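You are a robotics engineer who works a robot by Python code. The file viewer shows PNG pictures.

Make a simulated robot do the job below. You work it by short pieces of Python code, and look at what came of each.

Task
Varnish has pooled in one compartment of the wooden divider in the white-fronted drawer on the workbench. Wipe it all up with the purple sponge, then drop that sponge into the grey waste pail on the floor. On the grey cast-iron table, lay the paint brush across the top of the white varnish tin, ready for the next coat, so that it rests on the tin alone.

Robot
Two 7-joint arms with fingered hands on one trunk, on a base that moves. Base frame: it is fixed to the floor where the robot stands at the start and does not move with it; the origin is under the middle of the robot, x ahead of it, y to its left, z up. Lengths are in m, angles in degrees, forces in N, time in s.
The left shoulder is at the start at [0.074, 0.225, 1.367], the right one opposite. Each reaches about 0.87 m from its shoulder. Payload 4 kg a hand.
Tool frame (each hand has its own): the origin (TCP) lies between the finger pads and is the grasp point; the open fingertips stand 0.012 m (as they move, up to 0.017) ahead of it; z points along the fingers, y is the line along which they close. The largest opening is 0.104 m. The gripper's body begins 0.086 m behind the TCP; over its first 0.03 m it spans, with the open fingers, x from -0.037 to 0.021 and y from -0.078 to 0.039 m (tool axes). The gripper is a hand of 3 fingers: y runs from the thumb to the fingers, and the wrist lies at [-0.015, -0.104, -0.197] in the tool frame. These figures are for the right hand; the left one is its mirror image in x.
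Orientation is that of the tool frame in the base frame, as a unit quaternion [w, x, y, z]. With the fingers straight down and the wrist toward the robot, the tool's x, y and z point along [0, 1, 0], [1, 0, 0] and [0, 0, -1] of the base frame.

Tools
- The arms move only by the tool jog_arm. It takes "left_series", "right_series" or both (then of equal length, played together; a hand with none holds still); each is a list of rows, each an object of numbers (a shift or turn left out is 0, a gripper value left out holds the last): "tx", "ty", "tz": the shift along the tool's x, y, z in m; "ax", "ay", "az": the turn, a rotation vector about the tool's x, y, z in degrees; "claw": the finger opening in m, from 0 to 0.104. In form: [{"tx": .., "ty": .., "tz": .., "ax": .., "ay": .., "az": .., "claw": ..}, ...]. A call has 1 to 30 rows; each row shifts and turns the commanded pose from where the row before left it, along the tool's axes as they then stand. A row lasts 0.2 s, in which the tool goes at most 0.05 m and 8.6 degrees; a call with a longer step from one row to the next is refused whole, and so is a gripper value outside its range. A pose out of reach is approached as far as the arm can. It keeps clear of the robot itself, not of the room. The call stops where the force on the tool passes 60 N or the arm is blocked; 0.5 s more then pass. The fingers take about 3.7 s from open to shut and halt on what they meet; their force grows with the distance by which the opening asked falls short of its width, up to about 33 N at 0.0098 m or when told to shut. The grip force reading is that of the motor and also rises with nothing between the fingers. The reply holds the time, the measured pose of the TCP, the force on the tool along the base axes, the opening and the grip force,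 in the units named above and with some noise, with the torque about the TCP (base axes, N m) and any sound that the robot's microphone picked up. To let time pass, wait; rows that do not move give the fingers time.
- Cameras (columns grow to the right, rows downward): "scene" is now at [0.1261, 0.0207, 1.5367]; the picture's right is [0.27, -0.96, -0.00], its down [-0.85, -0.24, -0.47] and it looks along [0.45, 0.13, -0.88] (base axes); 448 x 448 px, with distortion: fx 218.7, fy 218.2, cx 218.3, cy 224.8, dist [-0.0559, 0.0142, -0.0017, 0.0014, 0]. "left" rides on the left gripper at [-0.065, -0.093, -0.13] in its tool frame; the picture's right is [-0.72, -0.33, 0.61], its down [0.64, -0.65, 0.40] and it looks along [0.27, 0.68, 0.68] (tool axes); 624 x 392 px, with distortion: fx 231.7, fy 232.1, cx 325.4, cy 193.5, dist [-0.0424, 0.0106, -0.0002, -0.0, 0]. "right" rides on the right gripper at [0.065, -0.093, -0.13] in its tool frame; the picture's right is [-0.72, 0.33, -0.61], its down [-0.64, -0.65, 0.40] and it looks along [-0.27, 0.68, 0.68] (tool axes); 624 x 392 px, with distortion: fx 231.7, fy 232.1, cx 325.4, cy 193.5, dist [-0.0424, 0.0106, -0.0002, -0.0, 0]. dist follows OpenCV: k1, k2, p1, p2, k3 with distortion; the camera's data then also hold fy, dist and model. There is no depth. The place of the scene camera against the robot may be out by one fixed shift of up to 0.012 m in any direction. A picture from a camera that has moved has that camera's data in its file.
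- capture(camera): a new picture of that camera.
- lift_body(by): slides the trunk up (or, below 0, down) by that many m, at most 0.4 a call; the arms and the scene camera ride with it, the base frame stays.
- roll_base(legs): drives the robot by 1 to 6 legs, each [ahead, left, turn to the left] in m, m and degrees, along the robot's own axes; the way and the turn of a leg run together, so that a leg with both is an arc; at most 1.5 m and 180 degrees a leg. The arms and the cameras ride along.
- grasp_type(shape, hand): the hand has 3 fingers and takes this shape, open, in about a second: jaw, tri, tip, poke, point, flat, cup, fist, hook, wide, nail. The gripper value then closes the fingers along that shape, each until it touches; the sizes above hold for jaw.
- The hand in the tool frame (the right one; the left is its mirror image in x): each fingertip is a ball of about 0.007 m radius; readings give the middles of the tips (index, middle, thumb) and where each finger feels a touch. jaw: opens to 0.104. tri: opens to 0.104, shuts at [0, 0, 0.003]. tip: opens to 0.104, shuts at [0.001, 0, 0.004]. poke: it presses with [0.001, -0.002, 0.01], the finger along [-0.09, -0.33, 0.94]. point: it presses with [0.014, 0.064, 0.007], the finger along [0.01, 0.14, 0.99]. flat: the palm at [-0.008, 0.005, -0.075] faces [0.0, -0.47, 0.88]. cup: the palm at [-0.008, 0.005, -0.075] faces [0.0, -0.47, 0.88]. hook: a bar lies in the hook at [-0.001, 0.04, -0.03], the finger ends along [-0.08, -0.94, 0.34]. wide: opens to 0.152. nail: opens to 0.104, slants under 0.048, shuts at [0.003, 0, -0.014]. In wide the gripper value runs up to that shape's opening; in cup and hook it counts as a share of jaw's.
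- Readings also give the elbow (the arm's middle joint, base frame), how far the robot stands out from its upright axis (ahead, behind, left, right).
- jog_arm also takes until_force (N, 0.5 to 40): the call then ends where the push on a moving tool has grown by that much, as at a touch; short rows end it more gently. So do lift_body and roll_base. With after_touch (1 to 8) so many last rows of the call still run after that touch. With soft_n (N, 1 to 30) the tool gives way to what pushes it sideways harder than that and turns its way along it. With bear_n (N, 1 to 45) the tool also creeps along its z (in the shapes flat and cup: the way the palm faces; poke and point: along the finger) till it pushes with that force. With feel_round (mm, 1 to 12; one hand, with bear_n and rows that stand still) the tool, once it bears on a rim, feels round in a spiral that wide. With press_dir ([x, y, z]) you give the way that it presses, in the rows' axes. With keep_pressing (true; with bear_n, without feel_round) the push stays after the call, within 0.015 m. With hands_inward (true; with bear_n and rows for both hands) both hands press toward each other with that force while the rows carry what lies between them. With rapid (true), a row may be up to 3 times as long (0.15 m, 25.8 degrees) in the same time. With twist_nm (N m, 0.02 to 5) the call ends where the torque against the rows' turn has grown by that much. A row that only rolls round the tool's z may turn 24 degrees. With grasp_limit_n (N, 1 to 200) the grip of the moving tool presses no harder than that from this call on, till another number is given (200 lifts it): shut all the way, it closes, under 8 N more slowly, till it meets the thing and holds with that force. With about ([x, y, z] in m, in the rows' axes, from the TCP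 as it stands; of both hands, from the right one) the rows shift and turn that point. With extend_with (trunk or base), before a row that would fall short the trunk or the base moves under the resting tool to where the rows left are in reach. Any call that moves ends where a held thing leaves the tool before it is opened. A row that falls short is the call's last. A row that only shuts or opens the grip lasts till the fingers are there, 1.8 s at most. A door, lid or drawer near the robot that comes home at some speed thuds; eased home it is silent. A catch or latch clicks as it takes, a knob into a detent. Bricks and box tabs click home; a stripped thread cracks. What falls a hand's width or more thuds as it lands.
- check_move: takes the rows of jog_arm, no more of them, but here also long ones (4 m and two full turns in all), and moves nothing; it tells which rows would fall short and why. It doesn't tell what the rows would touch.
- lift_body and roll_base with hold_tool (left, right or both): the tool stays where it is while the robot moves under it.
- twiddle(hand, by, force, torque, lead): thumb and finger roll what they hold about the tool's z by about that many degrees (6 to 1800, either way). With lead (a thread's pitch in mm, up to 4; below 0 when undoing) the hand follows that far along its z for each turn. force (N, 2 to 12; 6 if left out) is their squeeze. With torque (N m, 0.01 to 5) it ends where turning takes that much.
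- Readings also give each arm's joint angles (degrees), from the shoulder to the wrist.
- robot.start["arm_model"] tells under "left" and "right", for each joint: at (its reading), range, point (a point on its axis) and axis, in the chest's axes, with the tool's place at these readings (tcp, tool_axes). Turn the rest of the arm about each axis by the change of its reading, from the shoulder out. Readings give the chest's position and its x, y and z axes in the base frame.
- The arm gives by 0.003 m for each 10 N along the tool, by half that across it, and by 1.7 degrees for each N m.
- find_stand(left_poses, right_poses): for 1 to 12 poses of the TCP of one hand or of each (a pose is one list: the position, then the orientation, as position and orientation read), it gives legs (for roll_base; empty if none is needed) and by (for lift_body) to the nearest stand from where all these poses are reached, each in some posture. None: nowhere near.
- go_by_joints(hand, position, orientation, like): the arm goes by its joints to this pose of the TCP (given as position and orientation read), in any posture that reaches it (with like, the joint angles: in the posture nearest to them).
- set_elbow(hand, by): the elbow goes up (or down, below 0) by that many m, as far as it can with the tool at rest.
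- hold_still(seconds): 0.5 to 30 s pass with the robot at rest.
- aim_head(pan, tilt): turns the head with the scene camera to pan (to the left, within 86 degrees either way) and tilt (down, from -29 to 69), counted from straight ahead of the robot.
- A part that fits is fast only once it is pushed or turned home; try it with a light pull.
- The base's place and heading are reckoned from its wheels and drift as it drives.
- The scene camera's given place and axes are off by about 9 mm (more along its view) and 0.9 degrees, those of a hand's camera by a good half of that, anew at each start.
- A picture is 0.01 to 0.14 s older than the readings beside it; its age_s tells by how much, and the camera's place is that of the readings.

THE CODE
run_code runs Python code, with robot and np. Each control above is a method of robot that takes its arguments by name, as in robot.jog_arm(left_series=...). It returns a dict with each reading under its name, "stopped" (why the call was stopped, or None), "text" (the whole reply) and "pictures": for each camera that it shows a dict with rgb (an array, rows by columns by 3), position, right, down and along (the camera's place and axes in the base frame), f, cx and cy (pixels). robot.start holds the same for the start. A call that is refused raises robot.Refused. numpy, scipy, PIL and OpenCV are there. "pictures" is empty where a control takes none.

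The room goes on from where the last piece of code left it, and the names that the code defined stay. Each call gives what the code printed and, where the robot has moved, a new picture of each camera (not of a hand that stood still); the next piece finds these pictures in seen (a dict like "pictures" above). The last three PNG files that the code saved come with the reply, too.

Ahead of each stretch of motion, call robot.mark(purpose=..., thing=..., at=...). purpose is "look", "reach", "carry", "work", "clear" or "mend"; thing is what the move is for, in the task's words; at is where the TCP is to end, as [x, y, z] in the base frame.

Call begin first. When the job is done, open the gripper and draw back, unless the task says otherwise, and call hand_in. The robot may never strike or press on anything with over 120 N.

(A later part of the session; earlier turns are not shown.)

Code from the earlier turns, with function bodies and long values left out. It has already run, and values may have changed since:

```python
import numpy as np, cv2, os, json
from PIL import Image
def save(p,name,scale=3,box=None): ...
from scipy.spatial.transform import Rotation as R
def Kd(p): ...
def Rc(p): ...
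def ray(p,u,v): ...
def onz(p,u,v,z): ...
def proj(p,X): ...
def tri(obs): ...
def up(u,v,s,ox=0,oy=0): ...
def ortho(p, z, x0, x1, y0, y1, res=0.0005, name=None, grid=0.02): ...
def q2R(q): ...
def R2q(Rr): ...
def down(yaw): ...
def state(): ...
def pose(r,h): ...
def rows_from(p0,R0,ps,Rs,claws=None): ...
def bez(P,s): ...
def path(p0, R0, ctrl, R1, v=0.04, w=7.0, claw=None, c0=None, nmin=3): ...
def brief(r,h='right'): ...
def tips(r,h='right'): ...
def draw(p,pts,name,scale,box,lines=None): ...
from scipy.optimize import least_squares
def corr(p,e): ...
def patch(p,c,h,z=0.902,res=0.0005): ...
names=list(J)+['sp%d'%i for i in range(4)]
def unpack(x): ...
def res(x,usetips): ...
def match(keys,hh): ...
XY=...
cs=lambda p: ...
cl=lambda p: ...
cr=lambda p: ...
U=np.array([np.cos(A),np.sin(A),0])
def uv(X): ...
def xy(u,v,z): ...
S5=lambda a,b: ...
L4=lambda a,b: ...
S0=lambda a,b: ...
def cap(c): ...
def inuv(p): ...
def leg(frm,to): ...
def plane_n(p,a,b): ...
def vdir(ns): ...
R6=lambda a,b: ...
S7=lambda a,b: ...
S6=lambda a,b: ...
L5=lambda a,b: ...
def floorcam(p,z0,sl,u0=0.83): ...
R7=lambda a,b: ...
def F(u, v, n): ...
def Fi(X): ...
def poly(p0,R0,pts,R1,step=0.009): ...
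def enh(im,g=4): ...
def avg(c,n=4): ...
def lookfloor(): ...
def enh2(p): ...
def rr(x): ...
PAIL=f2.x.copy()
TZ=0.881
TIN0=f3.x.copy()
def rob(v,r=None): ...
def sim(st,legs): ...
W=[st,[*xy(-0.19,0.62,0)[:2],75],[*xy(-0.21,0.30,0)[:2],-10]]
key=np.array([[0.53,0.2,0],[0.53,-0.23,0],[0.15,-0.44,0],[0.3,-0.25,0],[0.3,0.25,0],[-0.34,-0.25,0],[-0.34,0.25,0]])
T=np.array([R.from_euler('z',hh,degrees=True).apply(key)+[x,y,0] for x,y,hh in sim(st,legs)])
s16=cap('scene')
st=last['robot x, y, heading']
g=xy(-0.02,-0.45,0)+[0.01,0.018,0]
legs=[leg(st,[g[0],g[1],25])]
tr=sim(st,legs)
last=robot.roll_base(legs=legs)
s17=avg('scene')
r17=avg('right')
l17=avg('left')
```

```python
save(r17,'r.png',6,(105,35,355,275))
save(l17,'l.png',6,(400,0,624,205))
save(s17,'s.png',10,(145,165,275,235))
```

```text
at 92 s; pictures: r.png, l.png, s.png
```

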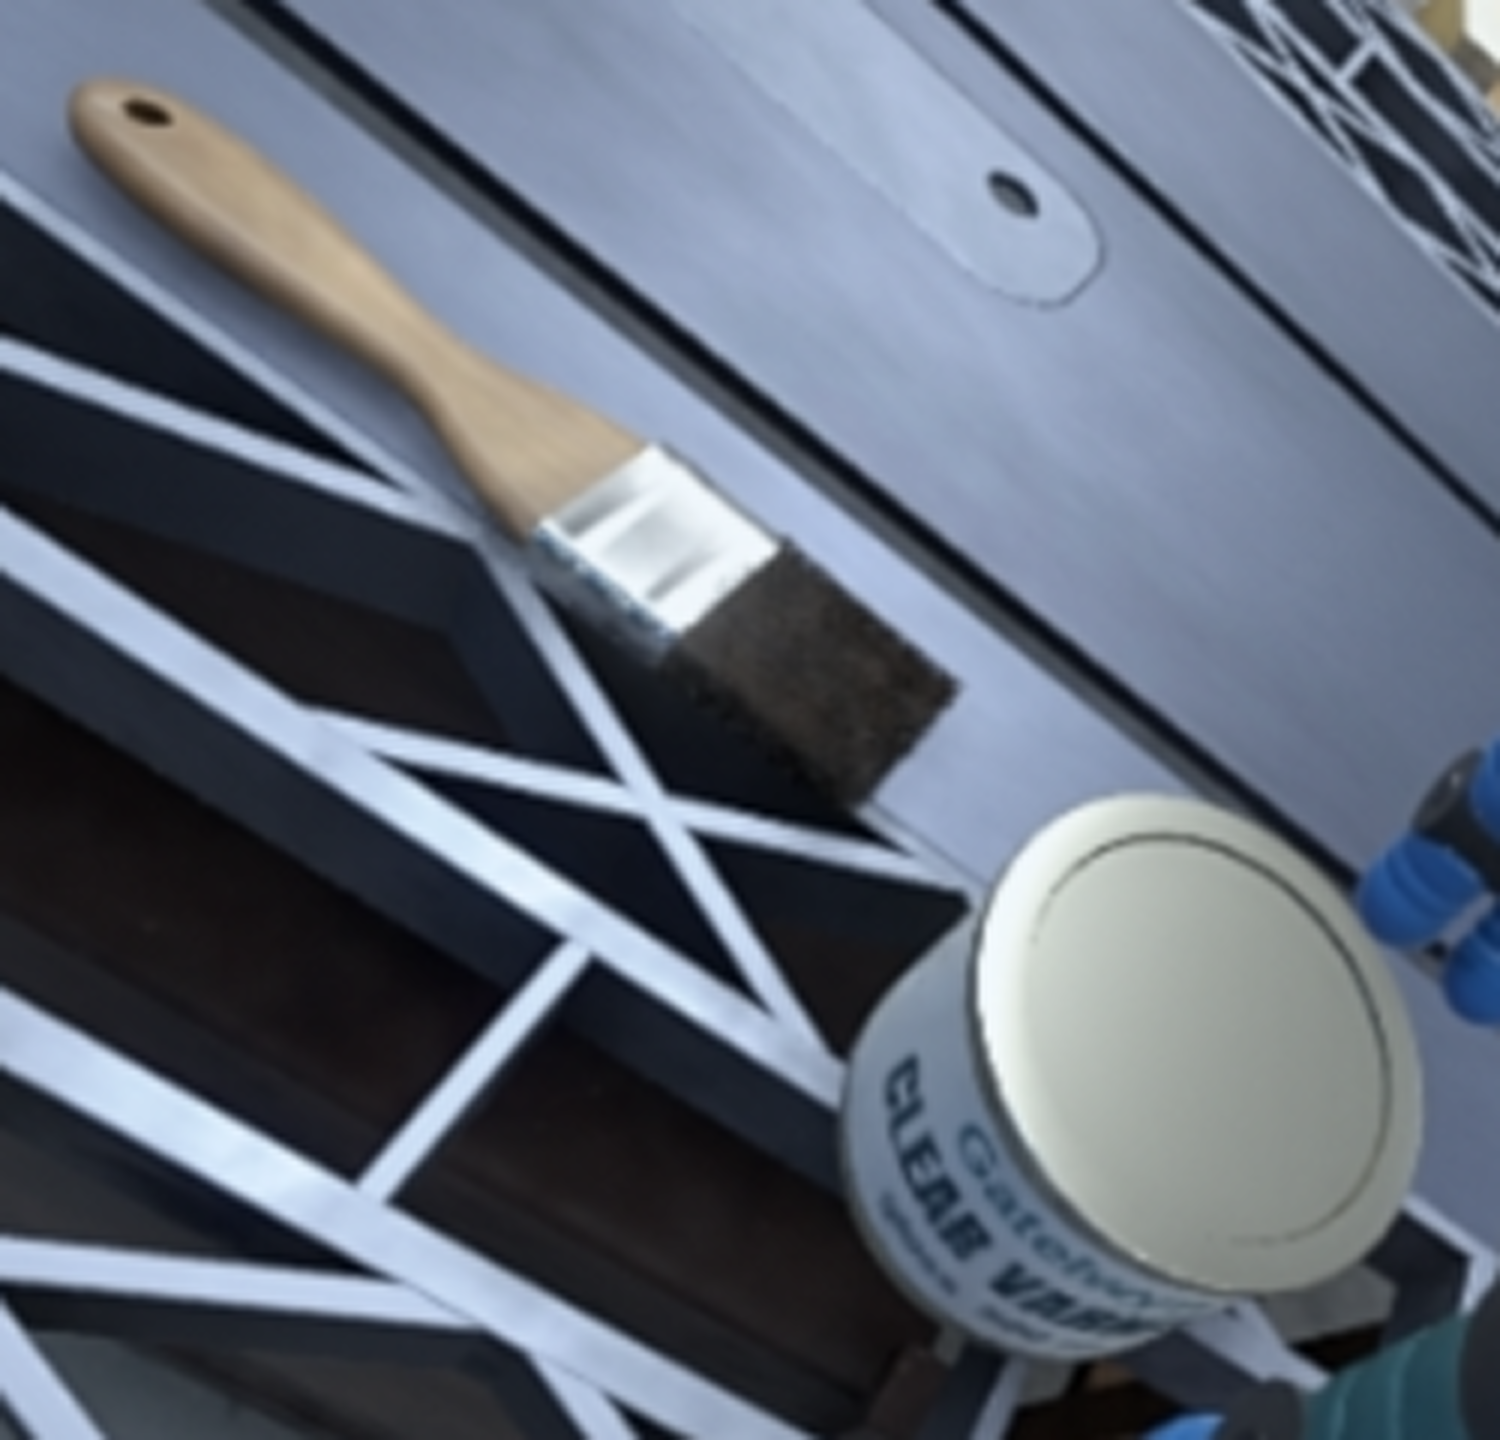

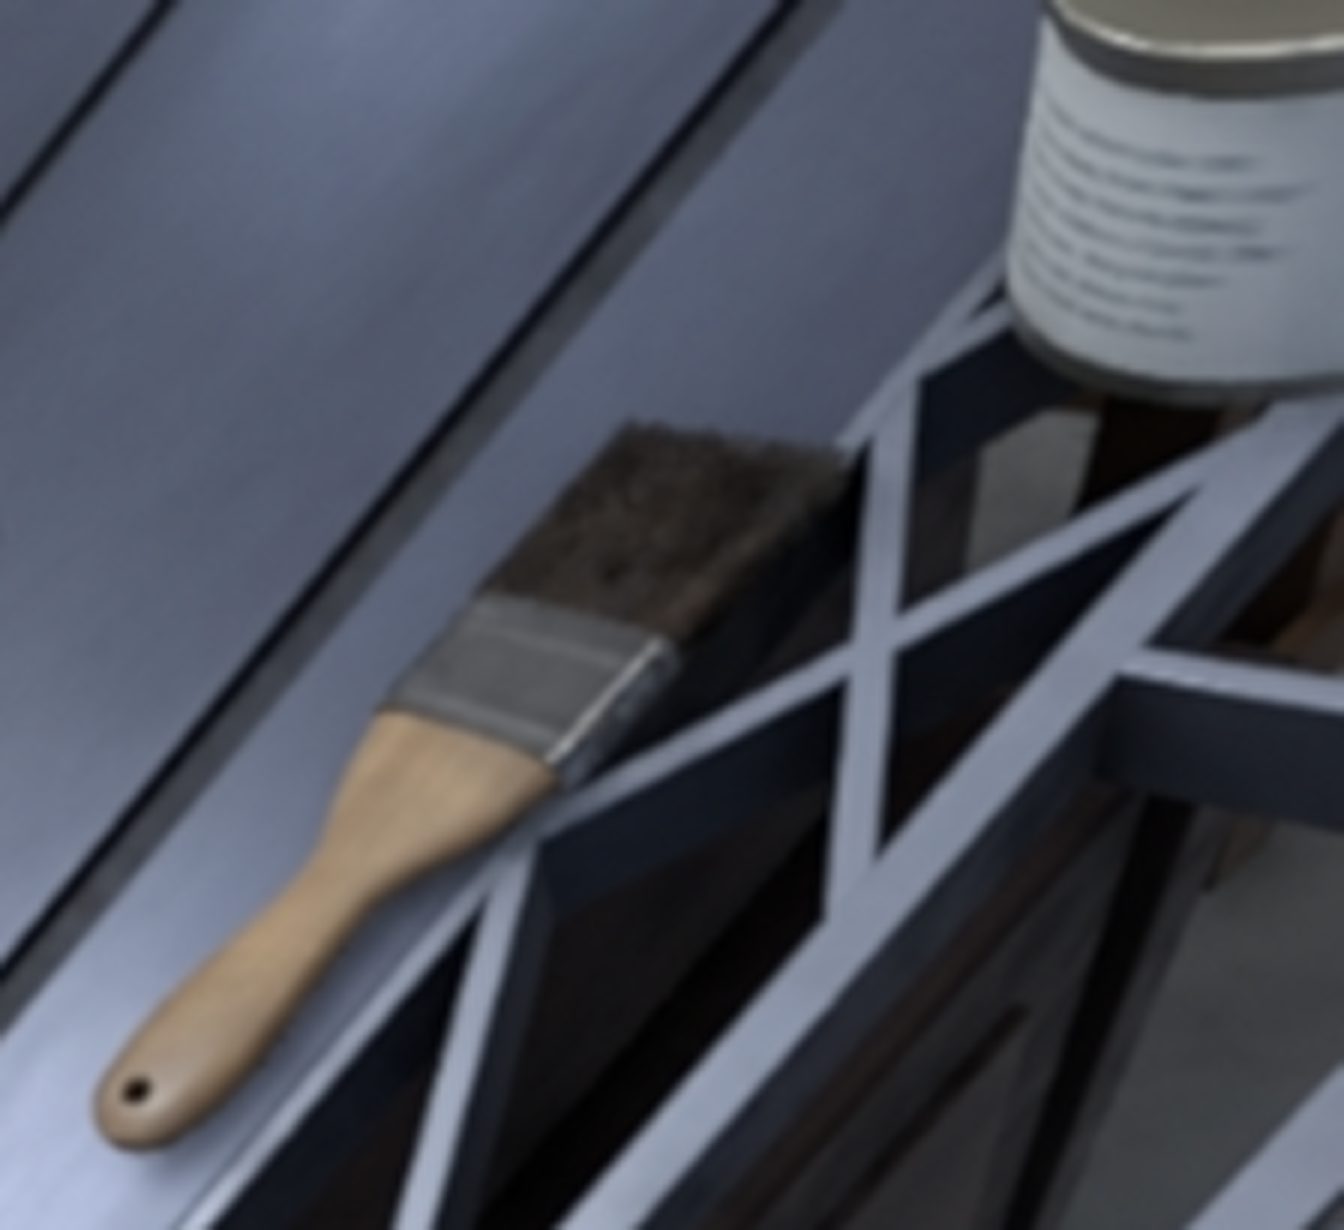

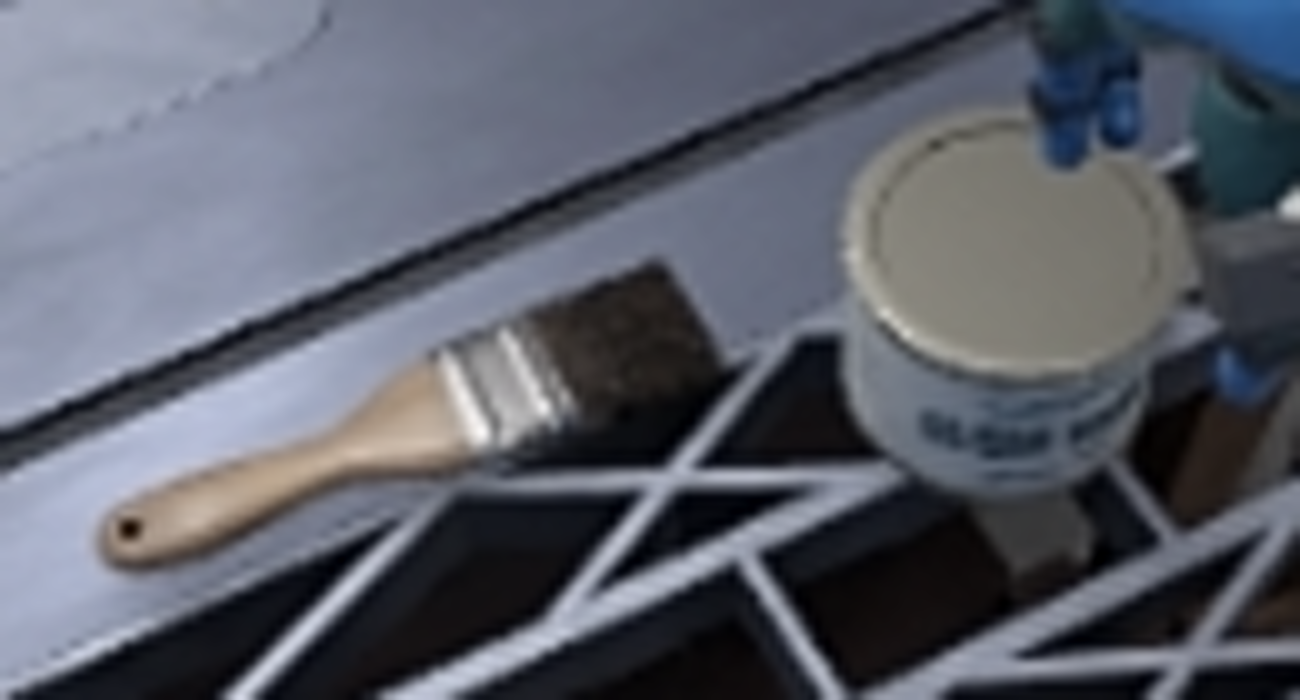

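```python
RR=lambda a,b:(cr(r17),*up(a,b,6,105,35)); LL=lambda a,b:(cl(l17),*up(a,b,6,400,0)); SS=lambda a,b:(cs(s17),*up(a,b,10,145,165))
B={}
for n,o in {'hole':[RR(148,112),LL(135,1090),SS(128,527)],'f_far_h':[RR(655,443),LL(385,705),SS(436,350)],'f_near_h':[RR(537,522),LL(550,765),SS(480,448)],'f_near_b':[RR(678,635),LL(662,638),SS(575,410)],'f_far_b':[RR(785,543),LL(475,593),SS(522,318)],
 'b_far':[RR(962,685),LL(630,420),SS(660,258)],'b_near':[RR(865,803),LL(845,452),SS(725,368)],'x':[RR(655,808),LL(873,645),SS(677,478)],'t':[RR(592,957),LL(1120,678),SS(738,560)],'ins':[RR(1013,194),(cl(l17),*up(753,190,2)),(cs(s17),*up(499,488,3))]}.items():
    B[n],e=tri(o);print(n,B[n],e)
tobs=[RR(*q) for q in [(975,970),(1030,840),(1150,793),(1290,850),(1390,975),(1421,1110),(1375,1235),(1250,1293),(1130,1252),(1020,1115)]]+[SS(*q) for q in [(843,235),(885,150),(985,107),(1190,265),(1140,345),(1030,380),(900,335)]]+[LL(*q) for q in [(1060,8),(1130,42),(1230,55),(1330,45)]]
f3=least_squares(lambda x:[np.linalg.norm(onz(*o,x[2])[:2]-x[:2])-x[3] for o in tobs],TIN0);TIN=f3.x.copy();print('tin',TIN,f3.fun)
FC=np.mean([B[k] for k in B if k.startswith('f_')],0); ax=(B['b_far']+B['b_near'])/2-B['hole']; print(FC,np.degrees(np.arctan2(ax[1],ax[0])),np.linalg.norm(ax))
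a=np.hstack([ortho(p,FC[2]-0.003,0.68,0.90,-0.29,-0.03,0.0005) for p in (cs(s17),cr(r17),cl(l17))]);Image.fromarray(a).save('a.png')
```

```text
hole [ 0.7166 -0.0592  0.895 ] [0.0008, 0.0009, 0.0016]
f_far_h [ 0.8006 -0.1436  0.8966] [0.0012, 0.0016, 0.0025]
f_near_h [ 0.7641 -0.168   0.8963] [0.0015, 0.0011, 0.0022]
f_near_b [ 0.7864 -0.1977  0.8949] [0.0011, 0.0006, 0.0017]
f_far_b [ 0.824  -0.1708  0.8938] [0.001, 0.0014, 0.0024]
b_far [ 0.8576 -0.2155  0.8933] [0.0012, 0.0002, 0.0013]
b_near [ 0.8176 -0.245   0.8903] [0.0014, 0.0022, 0.0035]
x [ 0.7746 -0.2336  0.8777] [0.0014, 0.0014, 0.0026]
t [ 0.7503 -0.2625  0.8697] [0.0017, 0.0009, 0.0016]
ins [ 0.979  -0.0094  0.882 ] [0.0003, 0.0013, 0.0012]
tin [ 0.8345 -0.339   0.9576  0.0563] [-0.0002  0.0003  0.0018  0.0016  0.0012  0.0003 -0.0015 -0.0014 -0.0019 -0.0034 -0.0011 -0.0028 -0.0019  0.0019  0.0027  0.0026 -0.      0.0005
  0.0002  0.0008  0.0004]
[ 0.7938 -0.1701  0.8954] -54.74121623746908 0.20957313289648996
at 92 s; pictures: a.png
```

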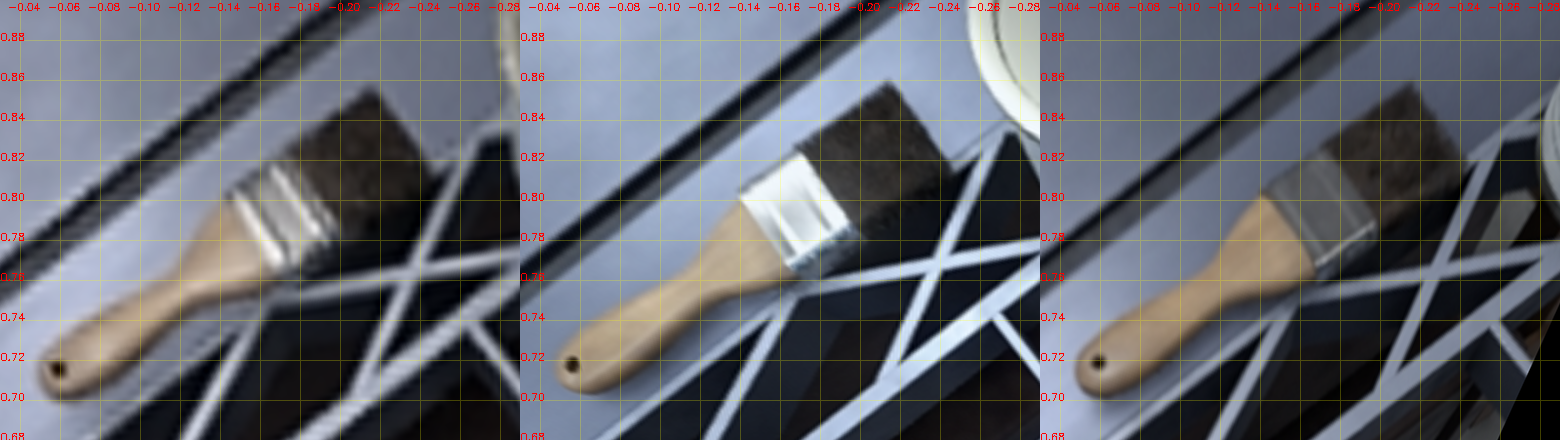

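```python
Rb=down(35.3); G=FC+Rb.apply([0.004,-0.0005,0]); G[2]=0.892
robot.mark(purpose='reach',thing='paint brush',at=[float(x) for x in G])
p,Rr=pose(last,'right')
rows=path(p,Rr,[[G[0]-0.01,G[1]-0.02,1.06],[G[0],G[1],1.0],[G[0],G[1],0.915]],Rb,v=0.04)+[{}]
c=robot.check_move(right_series=rows+[{'tz':0.025}])['text'];print(c)
assert 'every row is in reach' in c
last=robot.jog_arm(right_series=rows); brief(last)
r18=avg('right'); l18=avg('left')
BP=np.array([B[k] for k in B if k[0] in 'fbh'])
tp=tips(last); tp2=tp.copy(); tp2[:,2]=0.887
draw(cr(r18),np.vstack([BP,tp]),'r.png',4,(140,60,450,370),lines=[[a,b] for a,b in zip(tp,tp2)])
draw(cl(l18),np.vstack([BP,tp]),'l.png',6,(400,0,624,205),lines=[[a,b] for a,b in zip(tp,tp2)])
```

```text
every row is in reach
right fingertips at the last pose, as now bent (base frame): [[0.823, -0.138, 0.887], [0.833, -0.152, 0.887], [0.755, -0.193, 0.888]]
stopped None
t 95.3
right_position [0.7931, -0.17, 0.9158]
right_orientation [0.0, 0.459, 0.888, -0.002]
right_wrist_force [0.0, 0.0, -0.3]
right_wrist_torque [0.01, -0.02, 0.04]
right_opening 0.0697
right_gripper_force 0.0
right_fingertips [[0.0062, 0.0434, 0.0042], [-0.0112, 0.0425, 0.0038], [0.0003, -0.0434, 0.0029]]
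right_joint angles [21.3, 11.8, -29.9, 97.3, 4.7, -75.3, 27.7]
right_elbow [0.5651, -0.5157, 1.0432]
robot x, y, heading [0.2563, -0.3651, 24.6]
chest position [0.2602, -0.3642, 1.325]
** right joints allow a turn about the tool's z of [60.0, -150.0]
at 95 s; pictures: scene, right, r.png, l.png
```

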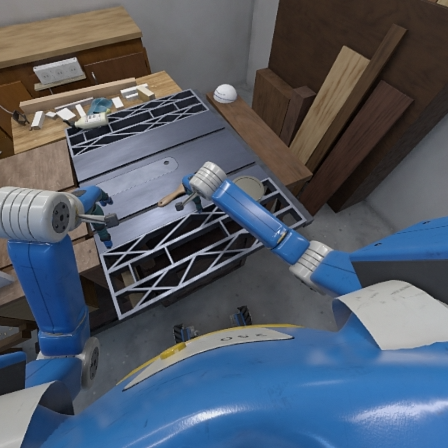

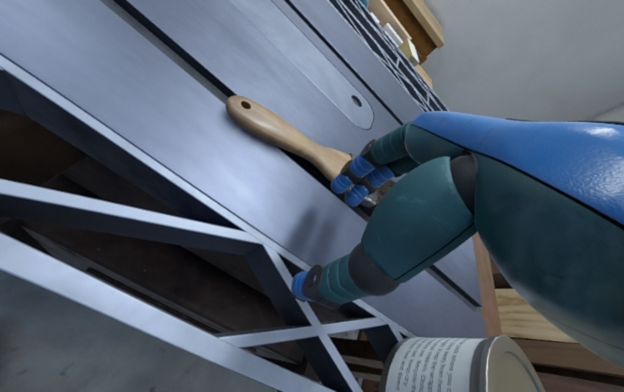

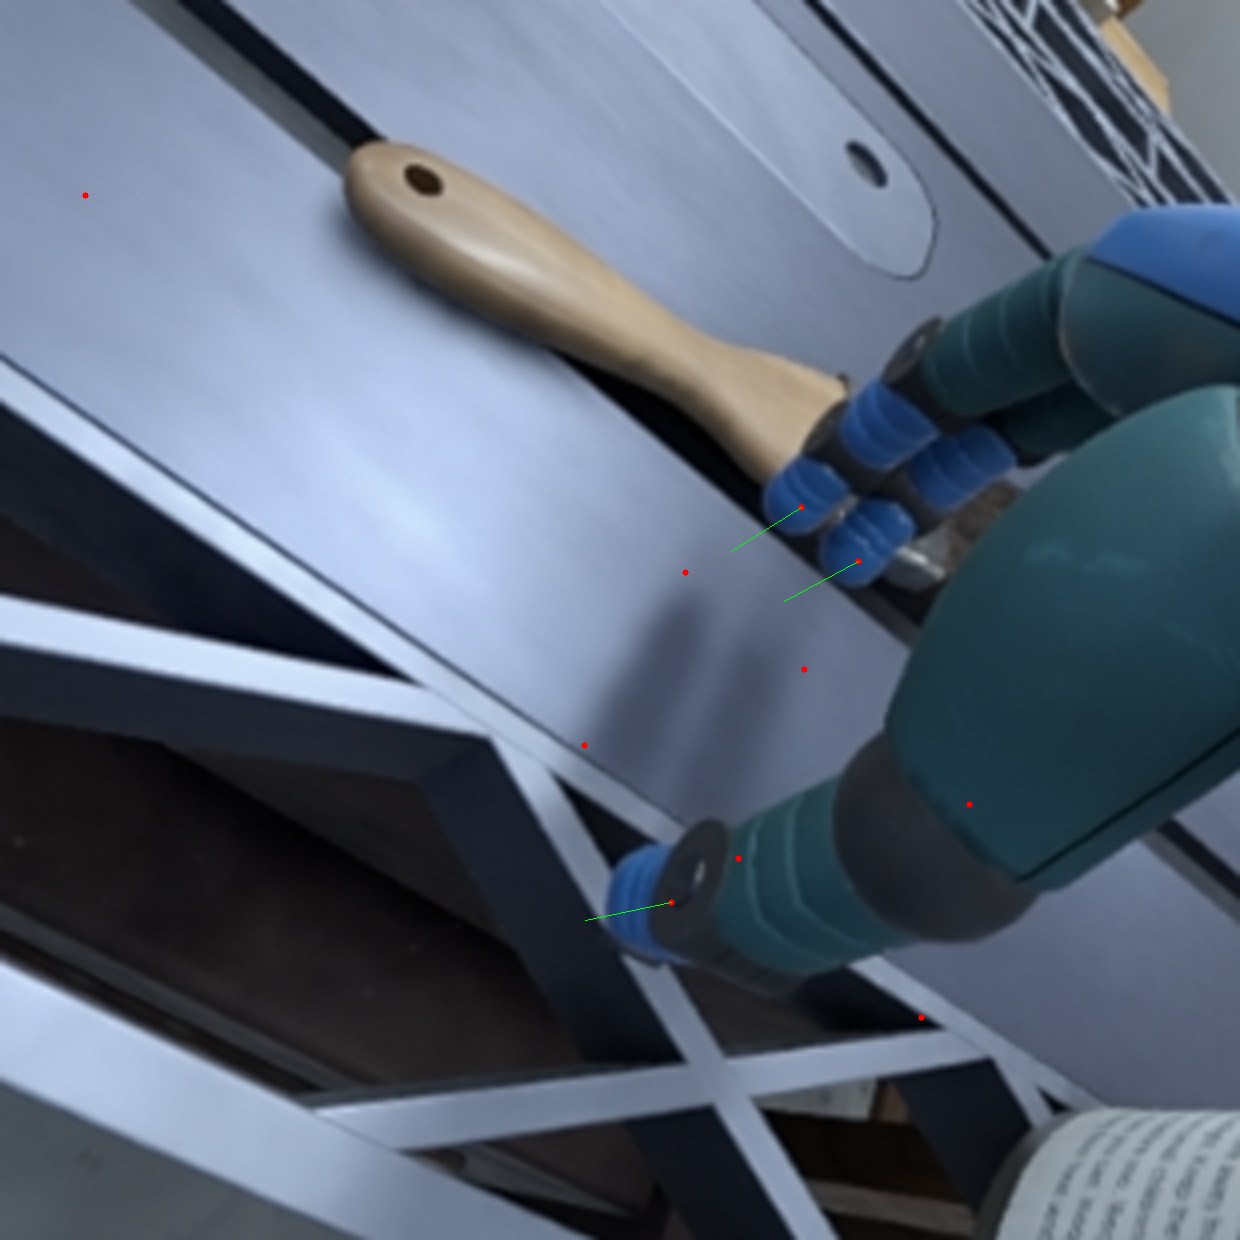

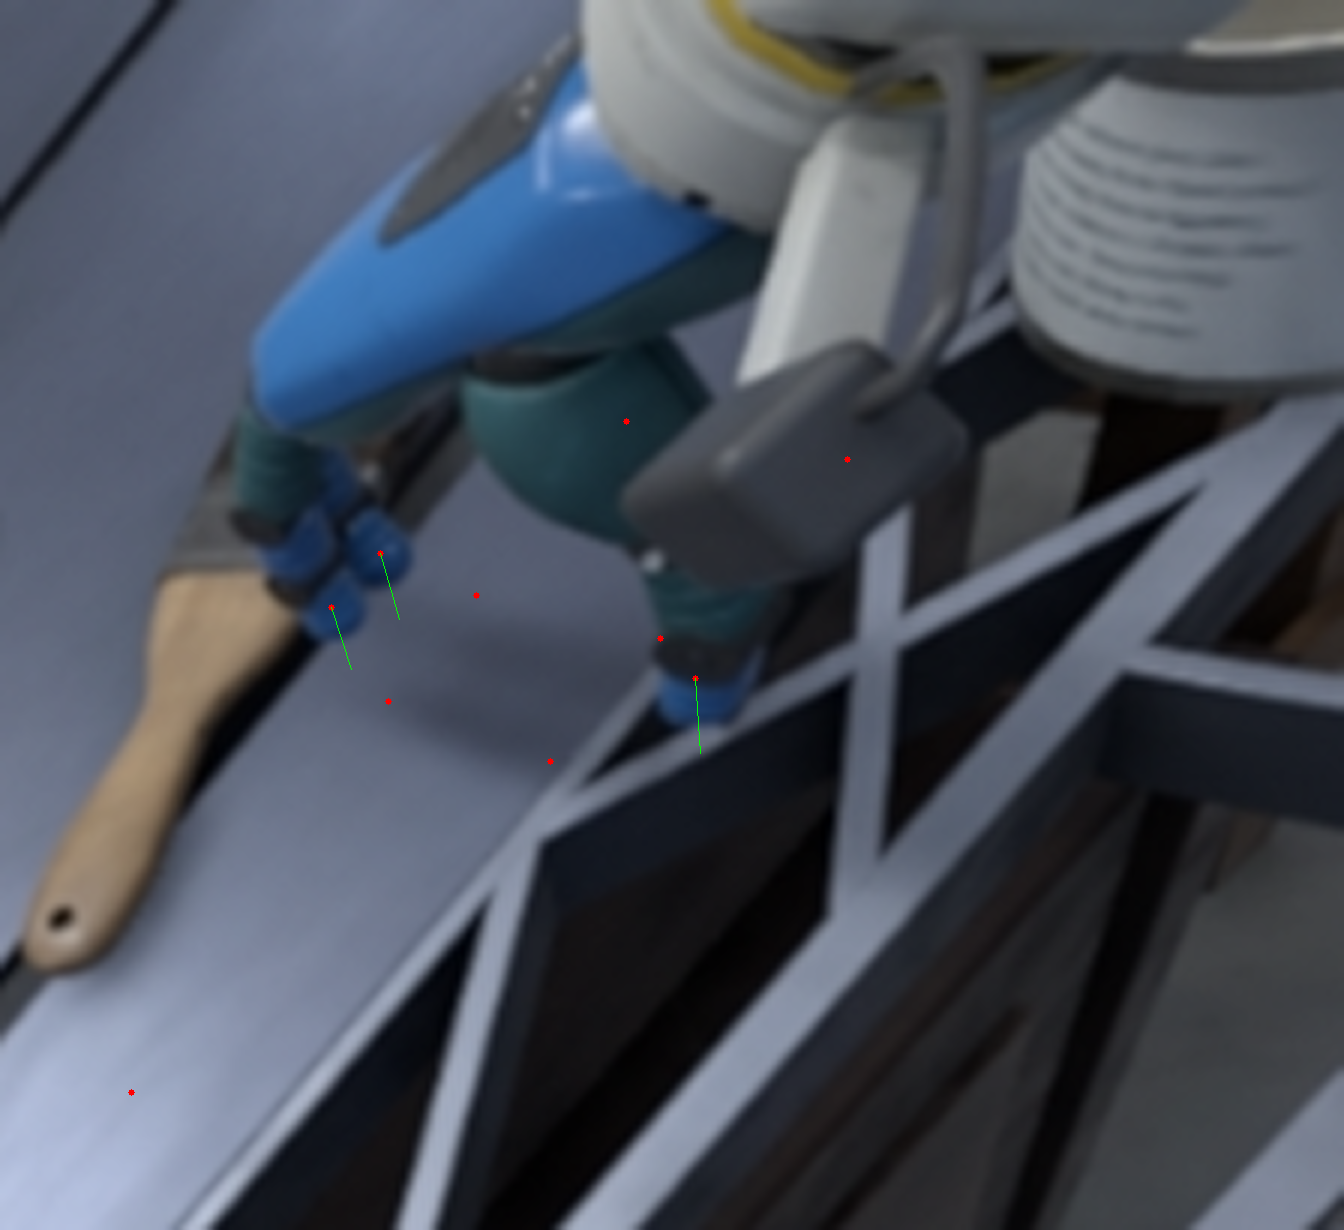

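```python
print(last['text'])
RR=lambda a,b:(cr(r18),*up(a,b,4,140,60)); LL=lambda a,b:(cl(l18),*up(a,b,6,400,0))
H2,e=tri([RR(423,181),LL(61,917)]);print(H2,e)
F2,e=tri([RR(848,380),LL(166,570)]);print(F2,e)
print(onz(*RR(940,570),0.895))
a0=B['f_far_h']-B['hole'];a1=F2-H2
dth=np.degrees(np.arctan2(a1[1],a1[0])-np.arctan2(a0[1],a0[0]));print(dth,np.linalg.norm(a0),np.linalg.norm(a1))
mv=lambda X:R.from_euler('z',dth,degrees=True).apply(X-B['hole'])+H2
print(mv(FC),mv(B['f_near_b']))
s18=avg('scene')
draw(cr(r18),mv(BP),'r.png',3,(140,60,560,392))
tc=np.array([[TIN[0]+TIN[3]*np.cos(t),TIN[1]+TIN[3]*np.sin(t),TIN[2]] for t in np.linspace(0,6.283,25)])
draw(cs(s18),mv(BP),'s.png',7,(120,140,300,260),lines=[tc])
a=np.hstack([ortho(p,0.892,0.72,0.95,-0.24,0.02,0.0005) for p in (cs(s18),cr(r18),cl(l18))]);Image.fromarray(a).save('a.png')
```

```text
t: 95.3
left_position: [0.5854, -0.024, 1.0849]
left_orientation: [-0.001, 0.541, 0.841, -0.001]
left_wrist_force: [-0.1, 1.0, 0.5]
left_wrist_torque: [0.01, -0.02, 0.0]
left_opening: 0.1036
left_gripper_force: 0.1
left_shape: jaw
left_fingertips: [[-0.0059, 0.0582, 0.0027], [0.0108, 0.0585, 0.0043], [0.0003, -0.0587, 0.0022]]
left_joint angles: [11.6, 12.5, -9.4, 141.7, 5.6, -114.3, 19.2]
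left_elbow: [0.2877, -0.0362, 1.0268]
right_position: [0.7931, -0.17, 0.9158]
right_orientation: [0.0, 0.459, 0.888, -0.002]
right_wrist_force: [0.0, 0.0, -0.3]
right_wrist_torque: [0.01, -0.02, 0.04]
right_opening: 0.0697
right_gripper_force: 0.0
right_shape: jaw
right_fingertips: [[0.0062, 0.0434, 0.0042], [-0.0112, 0.0425, 0.0038], [0.0003, -0.0434, 0.0029]]
right_joint angles: [21.3, 11.8, -29.9, 97.3, 4.7, -75.3, 27.7]
right_elbow: [0.5651, -0.5157, 1.0432]
right joints allow a turn about the tool's z of: [60.0, -150.0]
trunk travel left (down, up): [-0.742, 0.198]
robot x, y, heading: [0.2563, -0.3651, 24.6]
stands out: [0.642, 0.342, 0.348, 0.335]
chest position: [0.2602, -0.3642, 1.325]
chest axes: [[0.9092, 0.4164, -0.002], [-0.4164, 0.9092, -0.0003], [0.0017, 0.0011, 1.0]]
head pan, tilt: [-15.0, 59.9]
[ 0.775  -0.0534  0.8987] [0.0003, 0.0003]
[ 0.8779 -0.1064  0.9007] [0.0006, 0.0006]
[ 0.886  -0.1613  0.895 ]
17.900096083499445 0.11912257244728337 0.11576613455913022
[ 0.8825 -0.1352  0.8991] [ 0.884  -0.1638  0.8986]
at 95 s; pictures: r.png, s.png, a.png
```

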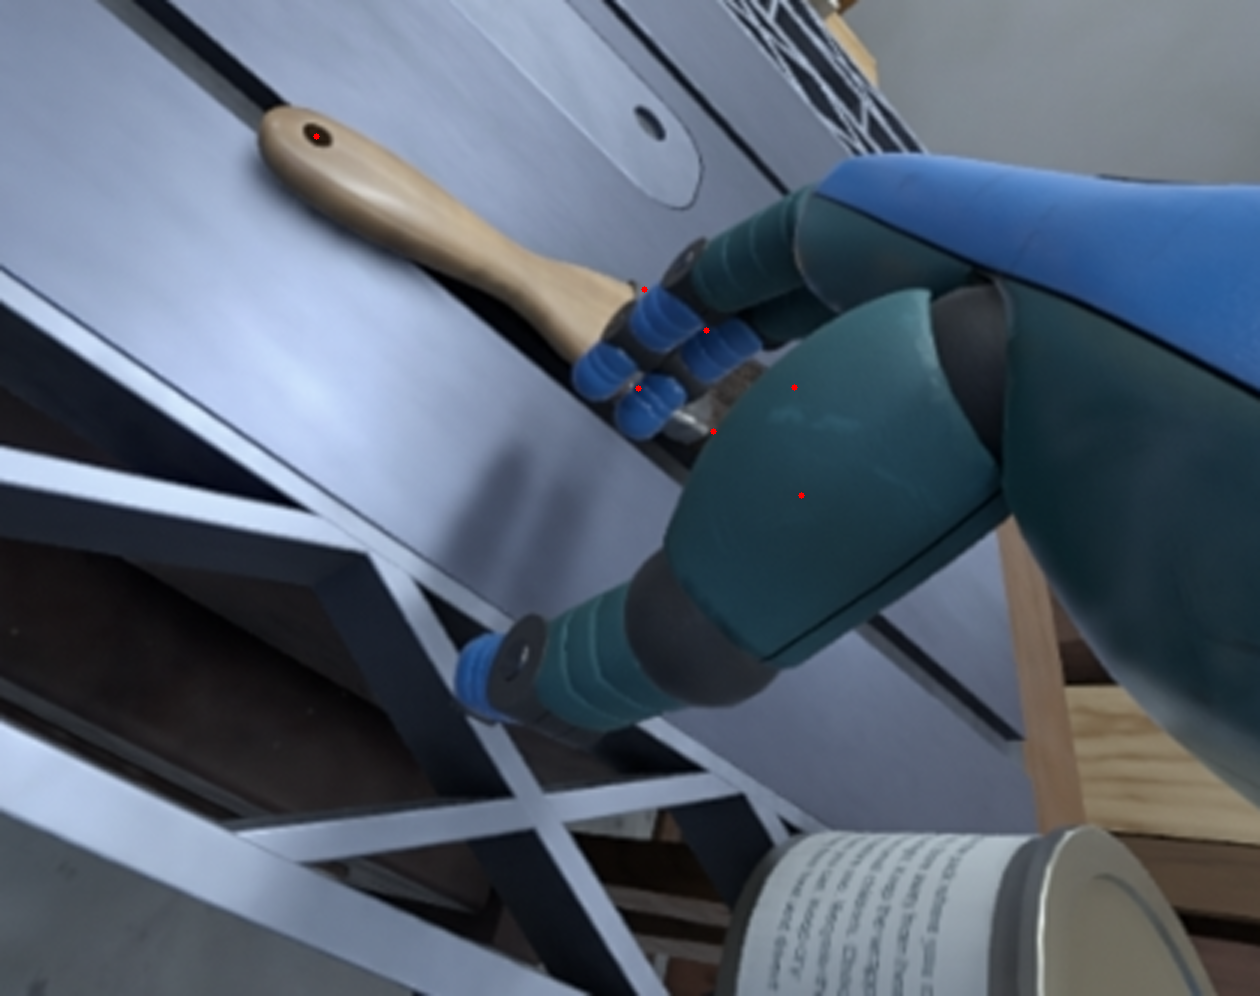

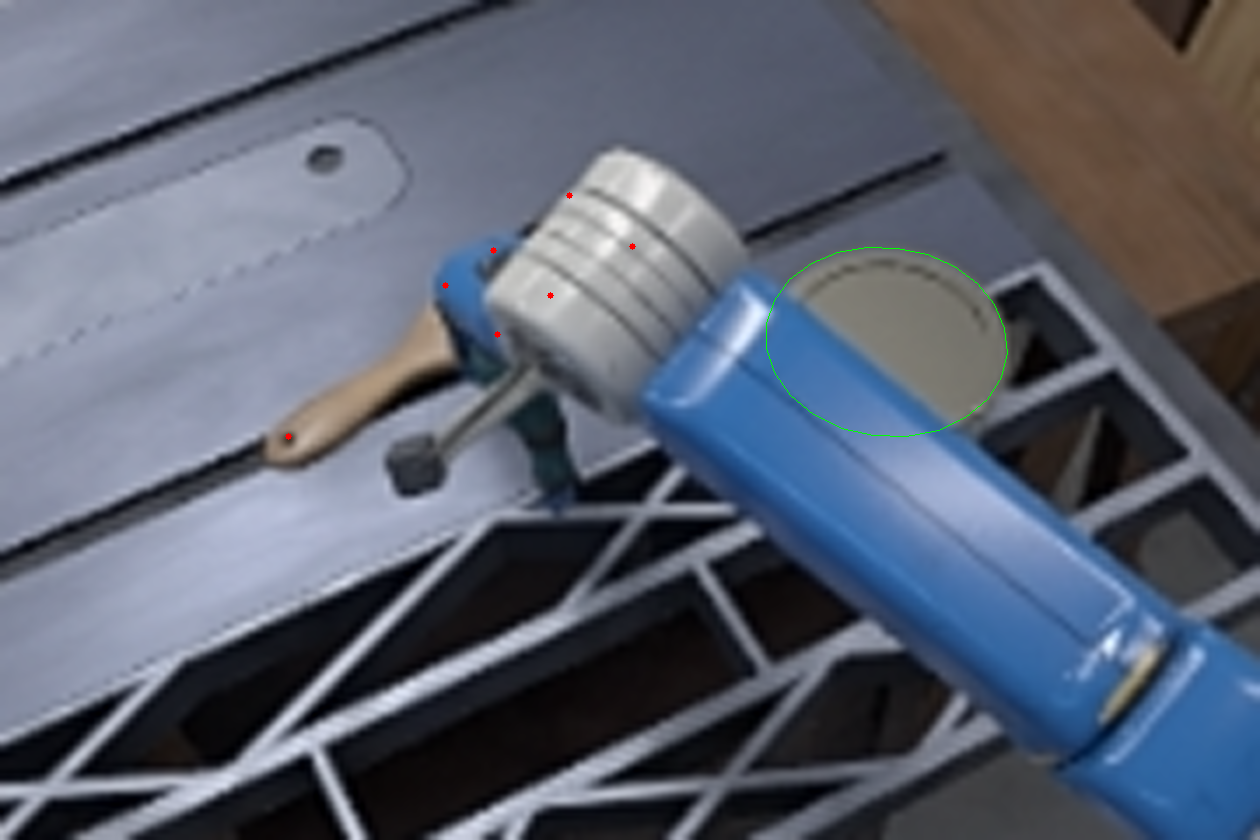

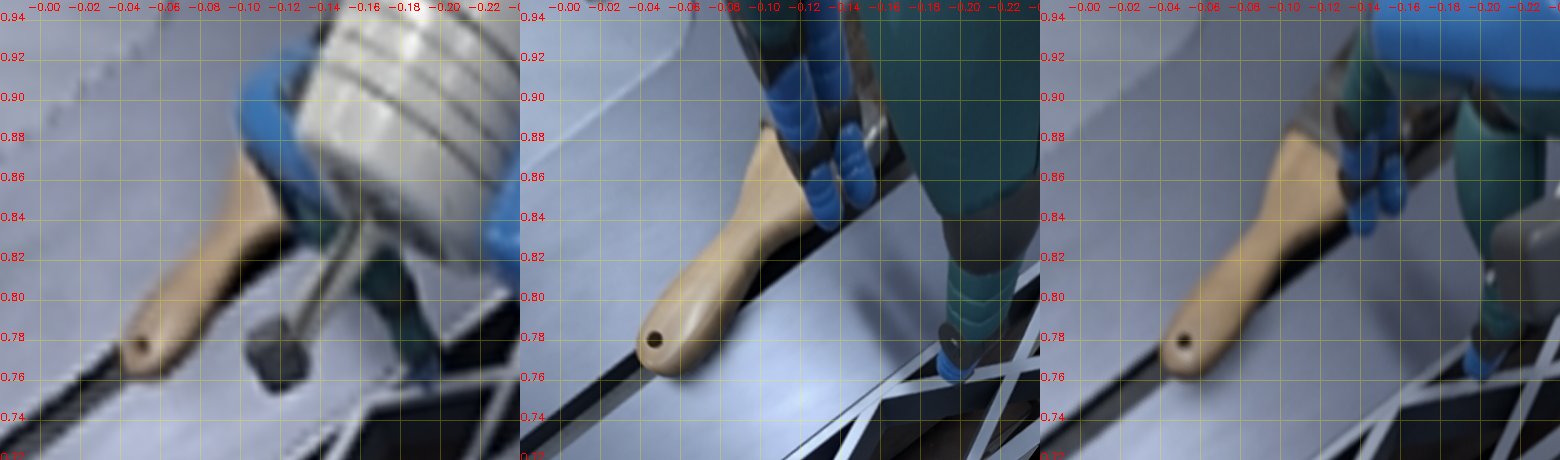

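```python
Rb=down(52.5); FC2=np.array([0.882,-0.1345,0.897]); G=FC2+Rb.apply([0.004,0,0]); G[2]=0.893
robot.mark(purpose='reach',thing='paint brush',at=[float(x) for x in G])
p,Rr=pose(last,'right')
rows=path(p,Rr,[[p[0]+0.01,p[1]+0.005,0.945],[G[0]-0.003,G[1],0.95],[G[0],G[1],0.917]],Rb,v=0.025)+[{}]
c=robot.check_move(right_series=rows+[{'tz':0.025}])['text'];print(c)
assert 'every row is in reach' in c
last=robot.jog_arm(right_series=rows); brief(last)
r19=avg('right'); l19=avg('left')
tp=tips(last); tp2=tp.copy(); tp2[:,2]=0.888
draw(cr(r19),np.vstack([mv(BP),tp]),'r.png',4,(140,60,450,370),lines=[[a,b] for a,b in zip(tp,tp2)])
draw(cl(l19),np.vstack([mv(BP),tp]),'l.png',6,(380,0,600,180),lines=[[a,b] for a,b in zip(tp,tp2)])
```

```text
every row is in reach
right fingertips at the last pose, as now bent (base frame): [[0.899, -0.092, 0.888], [0.912, -0.103, 0.888], [0.85, -0.165, 0.889]]
stopped None
t 97.1
right_position [0.8777, -0.1314, 0.9177]
right_orientation [0.002, 0.322, 0.947, 0.001]
right_wrist_force [0.8, -0.4, 0.0]
right_wrist_torque [-0.01, 0.01, 0.01]
right_opening 0.0697
right_gripper_force 0.0
right_fingertips [[0.0062, 0.0434, 0.0042], [-0.0112, 0.0425, 0.0038], [0.0003, -0.0434, 0.0029]]
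right_joint angles [36.3, 13.6, -26.6, 73.8, 26.0, -61.9, 4.2]
right_elbow [0.6343, -0.4843, 1.0928]
robot x, y, heading [0.2563, -0.3651, 24.6]
chest position [0.2604, -0.364, 1.325]
** right joints allow a turn about the tool's z of [100.0, -60.0]
at 97 s; pictures: scene, right, r.png, l.png
```

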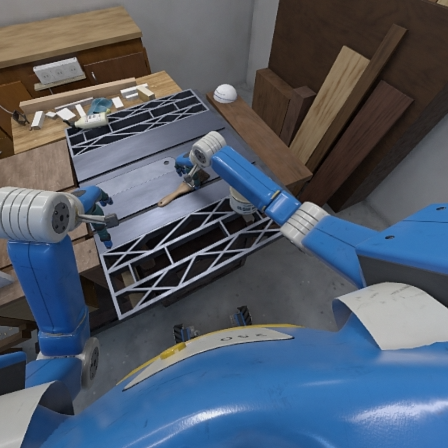

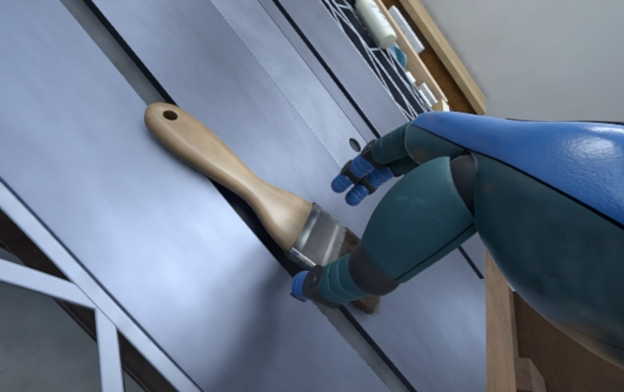

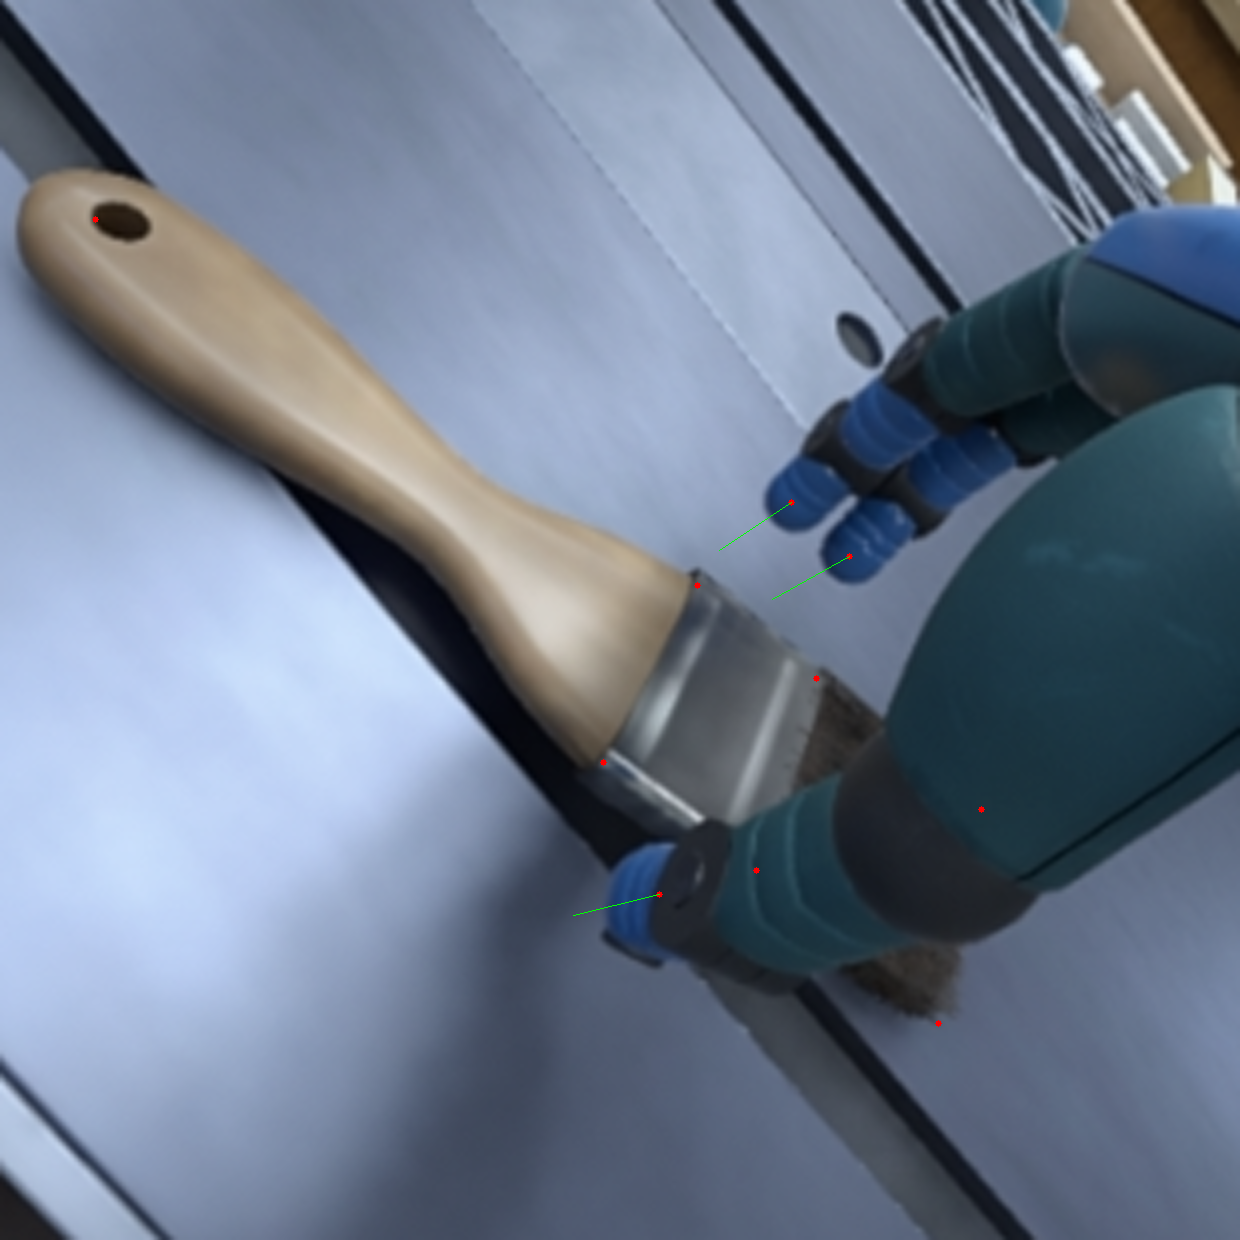

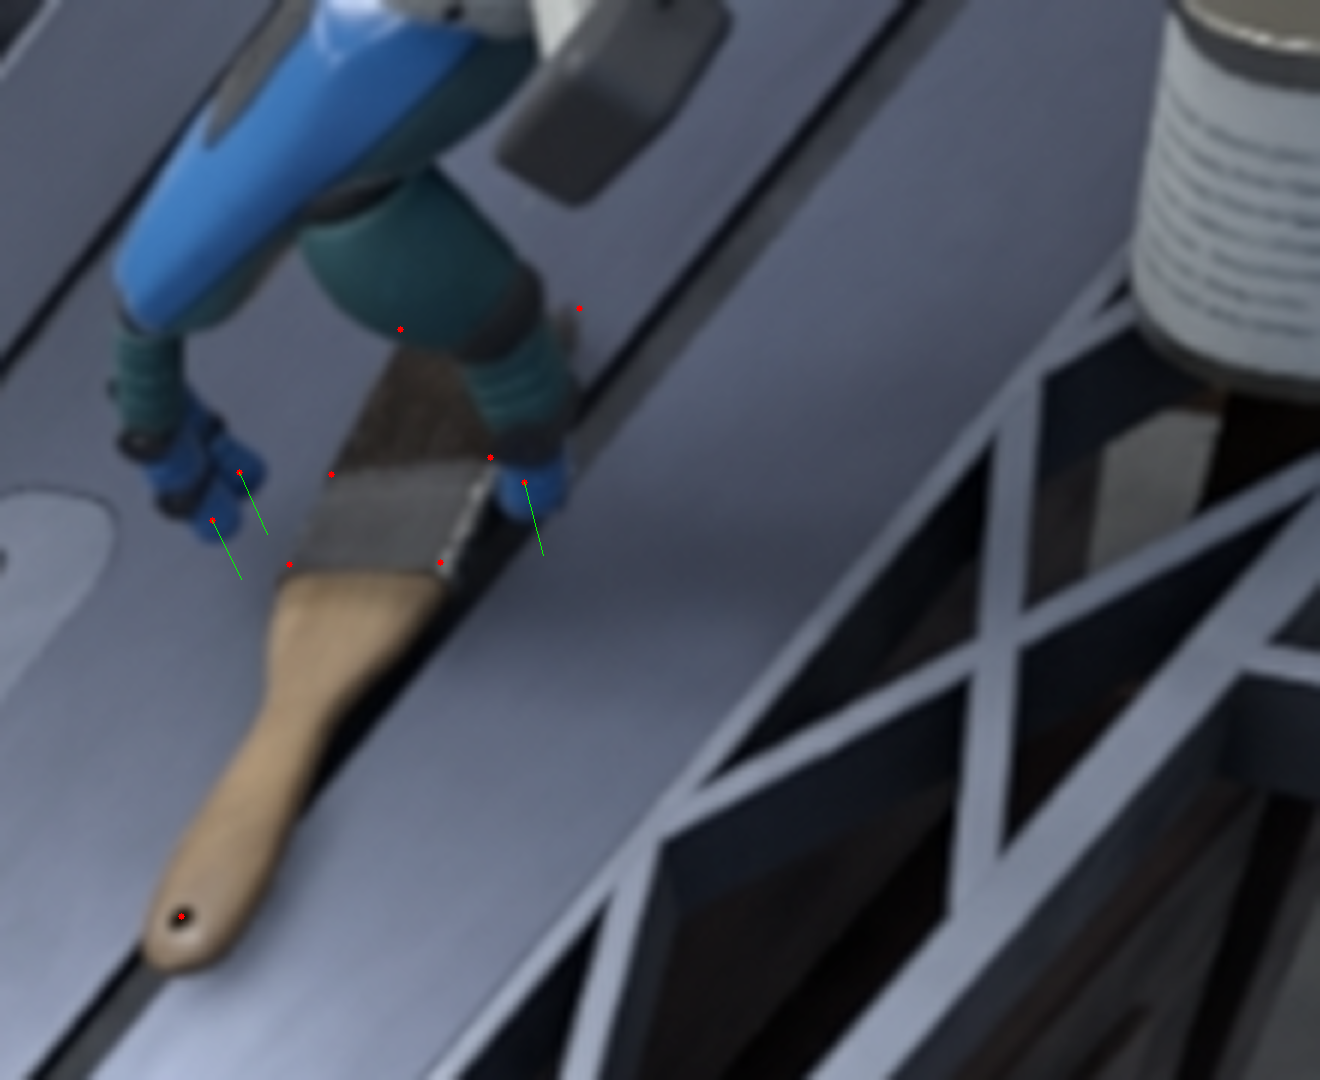

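```python
last=robot.jog_arm(right_series=[{'tz':0.005,'ty':0.0004}]*3+[{'tz':0.003}]*2+[{'tz':0.0015}]*9,until_force=2.0); brief(last)
ZT=last['right_position'][2]
if last['stopped'] and 0.884<ZT<0.901:
    last=robot.jog_arm(right_series=[{'tz':-0.0018},{'claw':0.036},{},{}],grasp_limit_n=12); brief(last)
r20=avg('right'); l20=avg('left'); st20=last
draw(cr(r20),tips(last),'r.png',4,(140,50,450,360))
draw(cl(l20),tips(last),'l.png',6,(380,0,600,180))
```

```text
stopped stopped in row 11 (right hand): the force on the tool changed by as much as was asked; the commanded pose now lies on the row's line, as far along as the tool got
t 99.7
right_position [0.8793, -0.1277, 0.893]
right_orientation [0.002, 0.322, 0.947, 0.002]
right_wrist_force [0.4, 0.3, -0.6]
right_wrist_torque [0.03, -0.01, 0.01]
right_opening 0.07
right_gripper_force 0.0
right_fingertips [[0.0062, 0.0434, 0.0042], [-0.0112, 0.0425, 0.0038], [0.0003, -0.0434, 0.0029]]
right_joint angles [36.0, 12.4, -27.1, 69.4, 25.6, -57.8, 3.1]
right_elbow [0.6307, -0.4807, 1.0876]
robot x, y, heading [0.2563, -0.3651, 24.6]
chest position [0.2605, -0.3641, 1.325]
** right_touch [None, [-0.0072, 0.0447, 0.0121], None]
** right joints allow a turn about the tool's z of [100.0, -60.0]
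** stopped in row 11 (right hand) the force on the tool changed by as much as was asked; the commanded pose now lies on the row's line, as far along as the tool got
stopped None
t 101.2
right_position [0.8788, -0.1292, 0.8937]
right_orientation [0.002, 0.322, 0.947, 0.002]
right_wrist_force [-0.1, 0.8, 1.1]
right_wrist_torque [0.04, -0.01, -0.01]
right_opening 0.0454
right_gripper_force 11.8
right_fingertips [[0.0063, 0.0286, 0.004], [-0.0109, 0.0295, 0.0044], [0.0008, -0.0313, 0.0034]]
right_joint angles [36.1, 12.5, -27.1, 69.6, 25.6, -58.1, 3.2]
right_elbow [0.6307, -0.4807, 1.0876]
robot x, y, heading [0.2563, -0.3651, 24.6]
chest position [0.2606, -0.364, 1.325]
** left_mean force [-0.45, -0.27, 0.02]
** right_mean force [0.44, 0.1, 0.12]
** right_touch [[0.0059, 0.0252, 0.0033], [-0.0102, 0.0254, 0.0029], [0.0004, -0.0253, 0.0033]]
** right joints allow a turn about the tool's z of [100.0, -60.0]
at 101 s; pictures: scene, right, r.png, l.png
```

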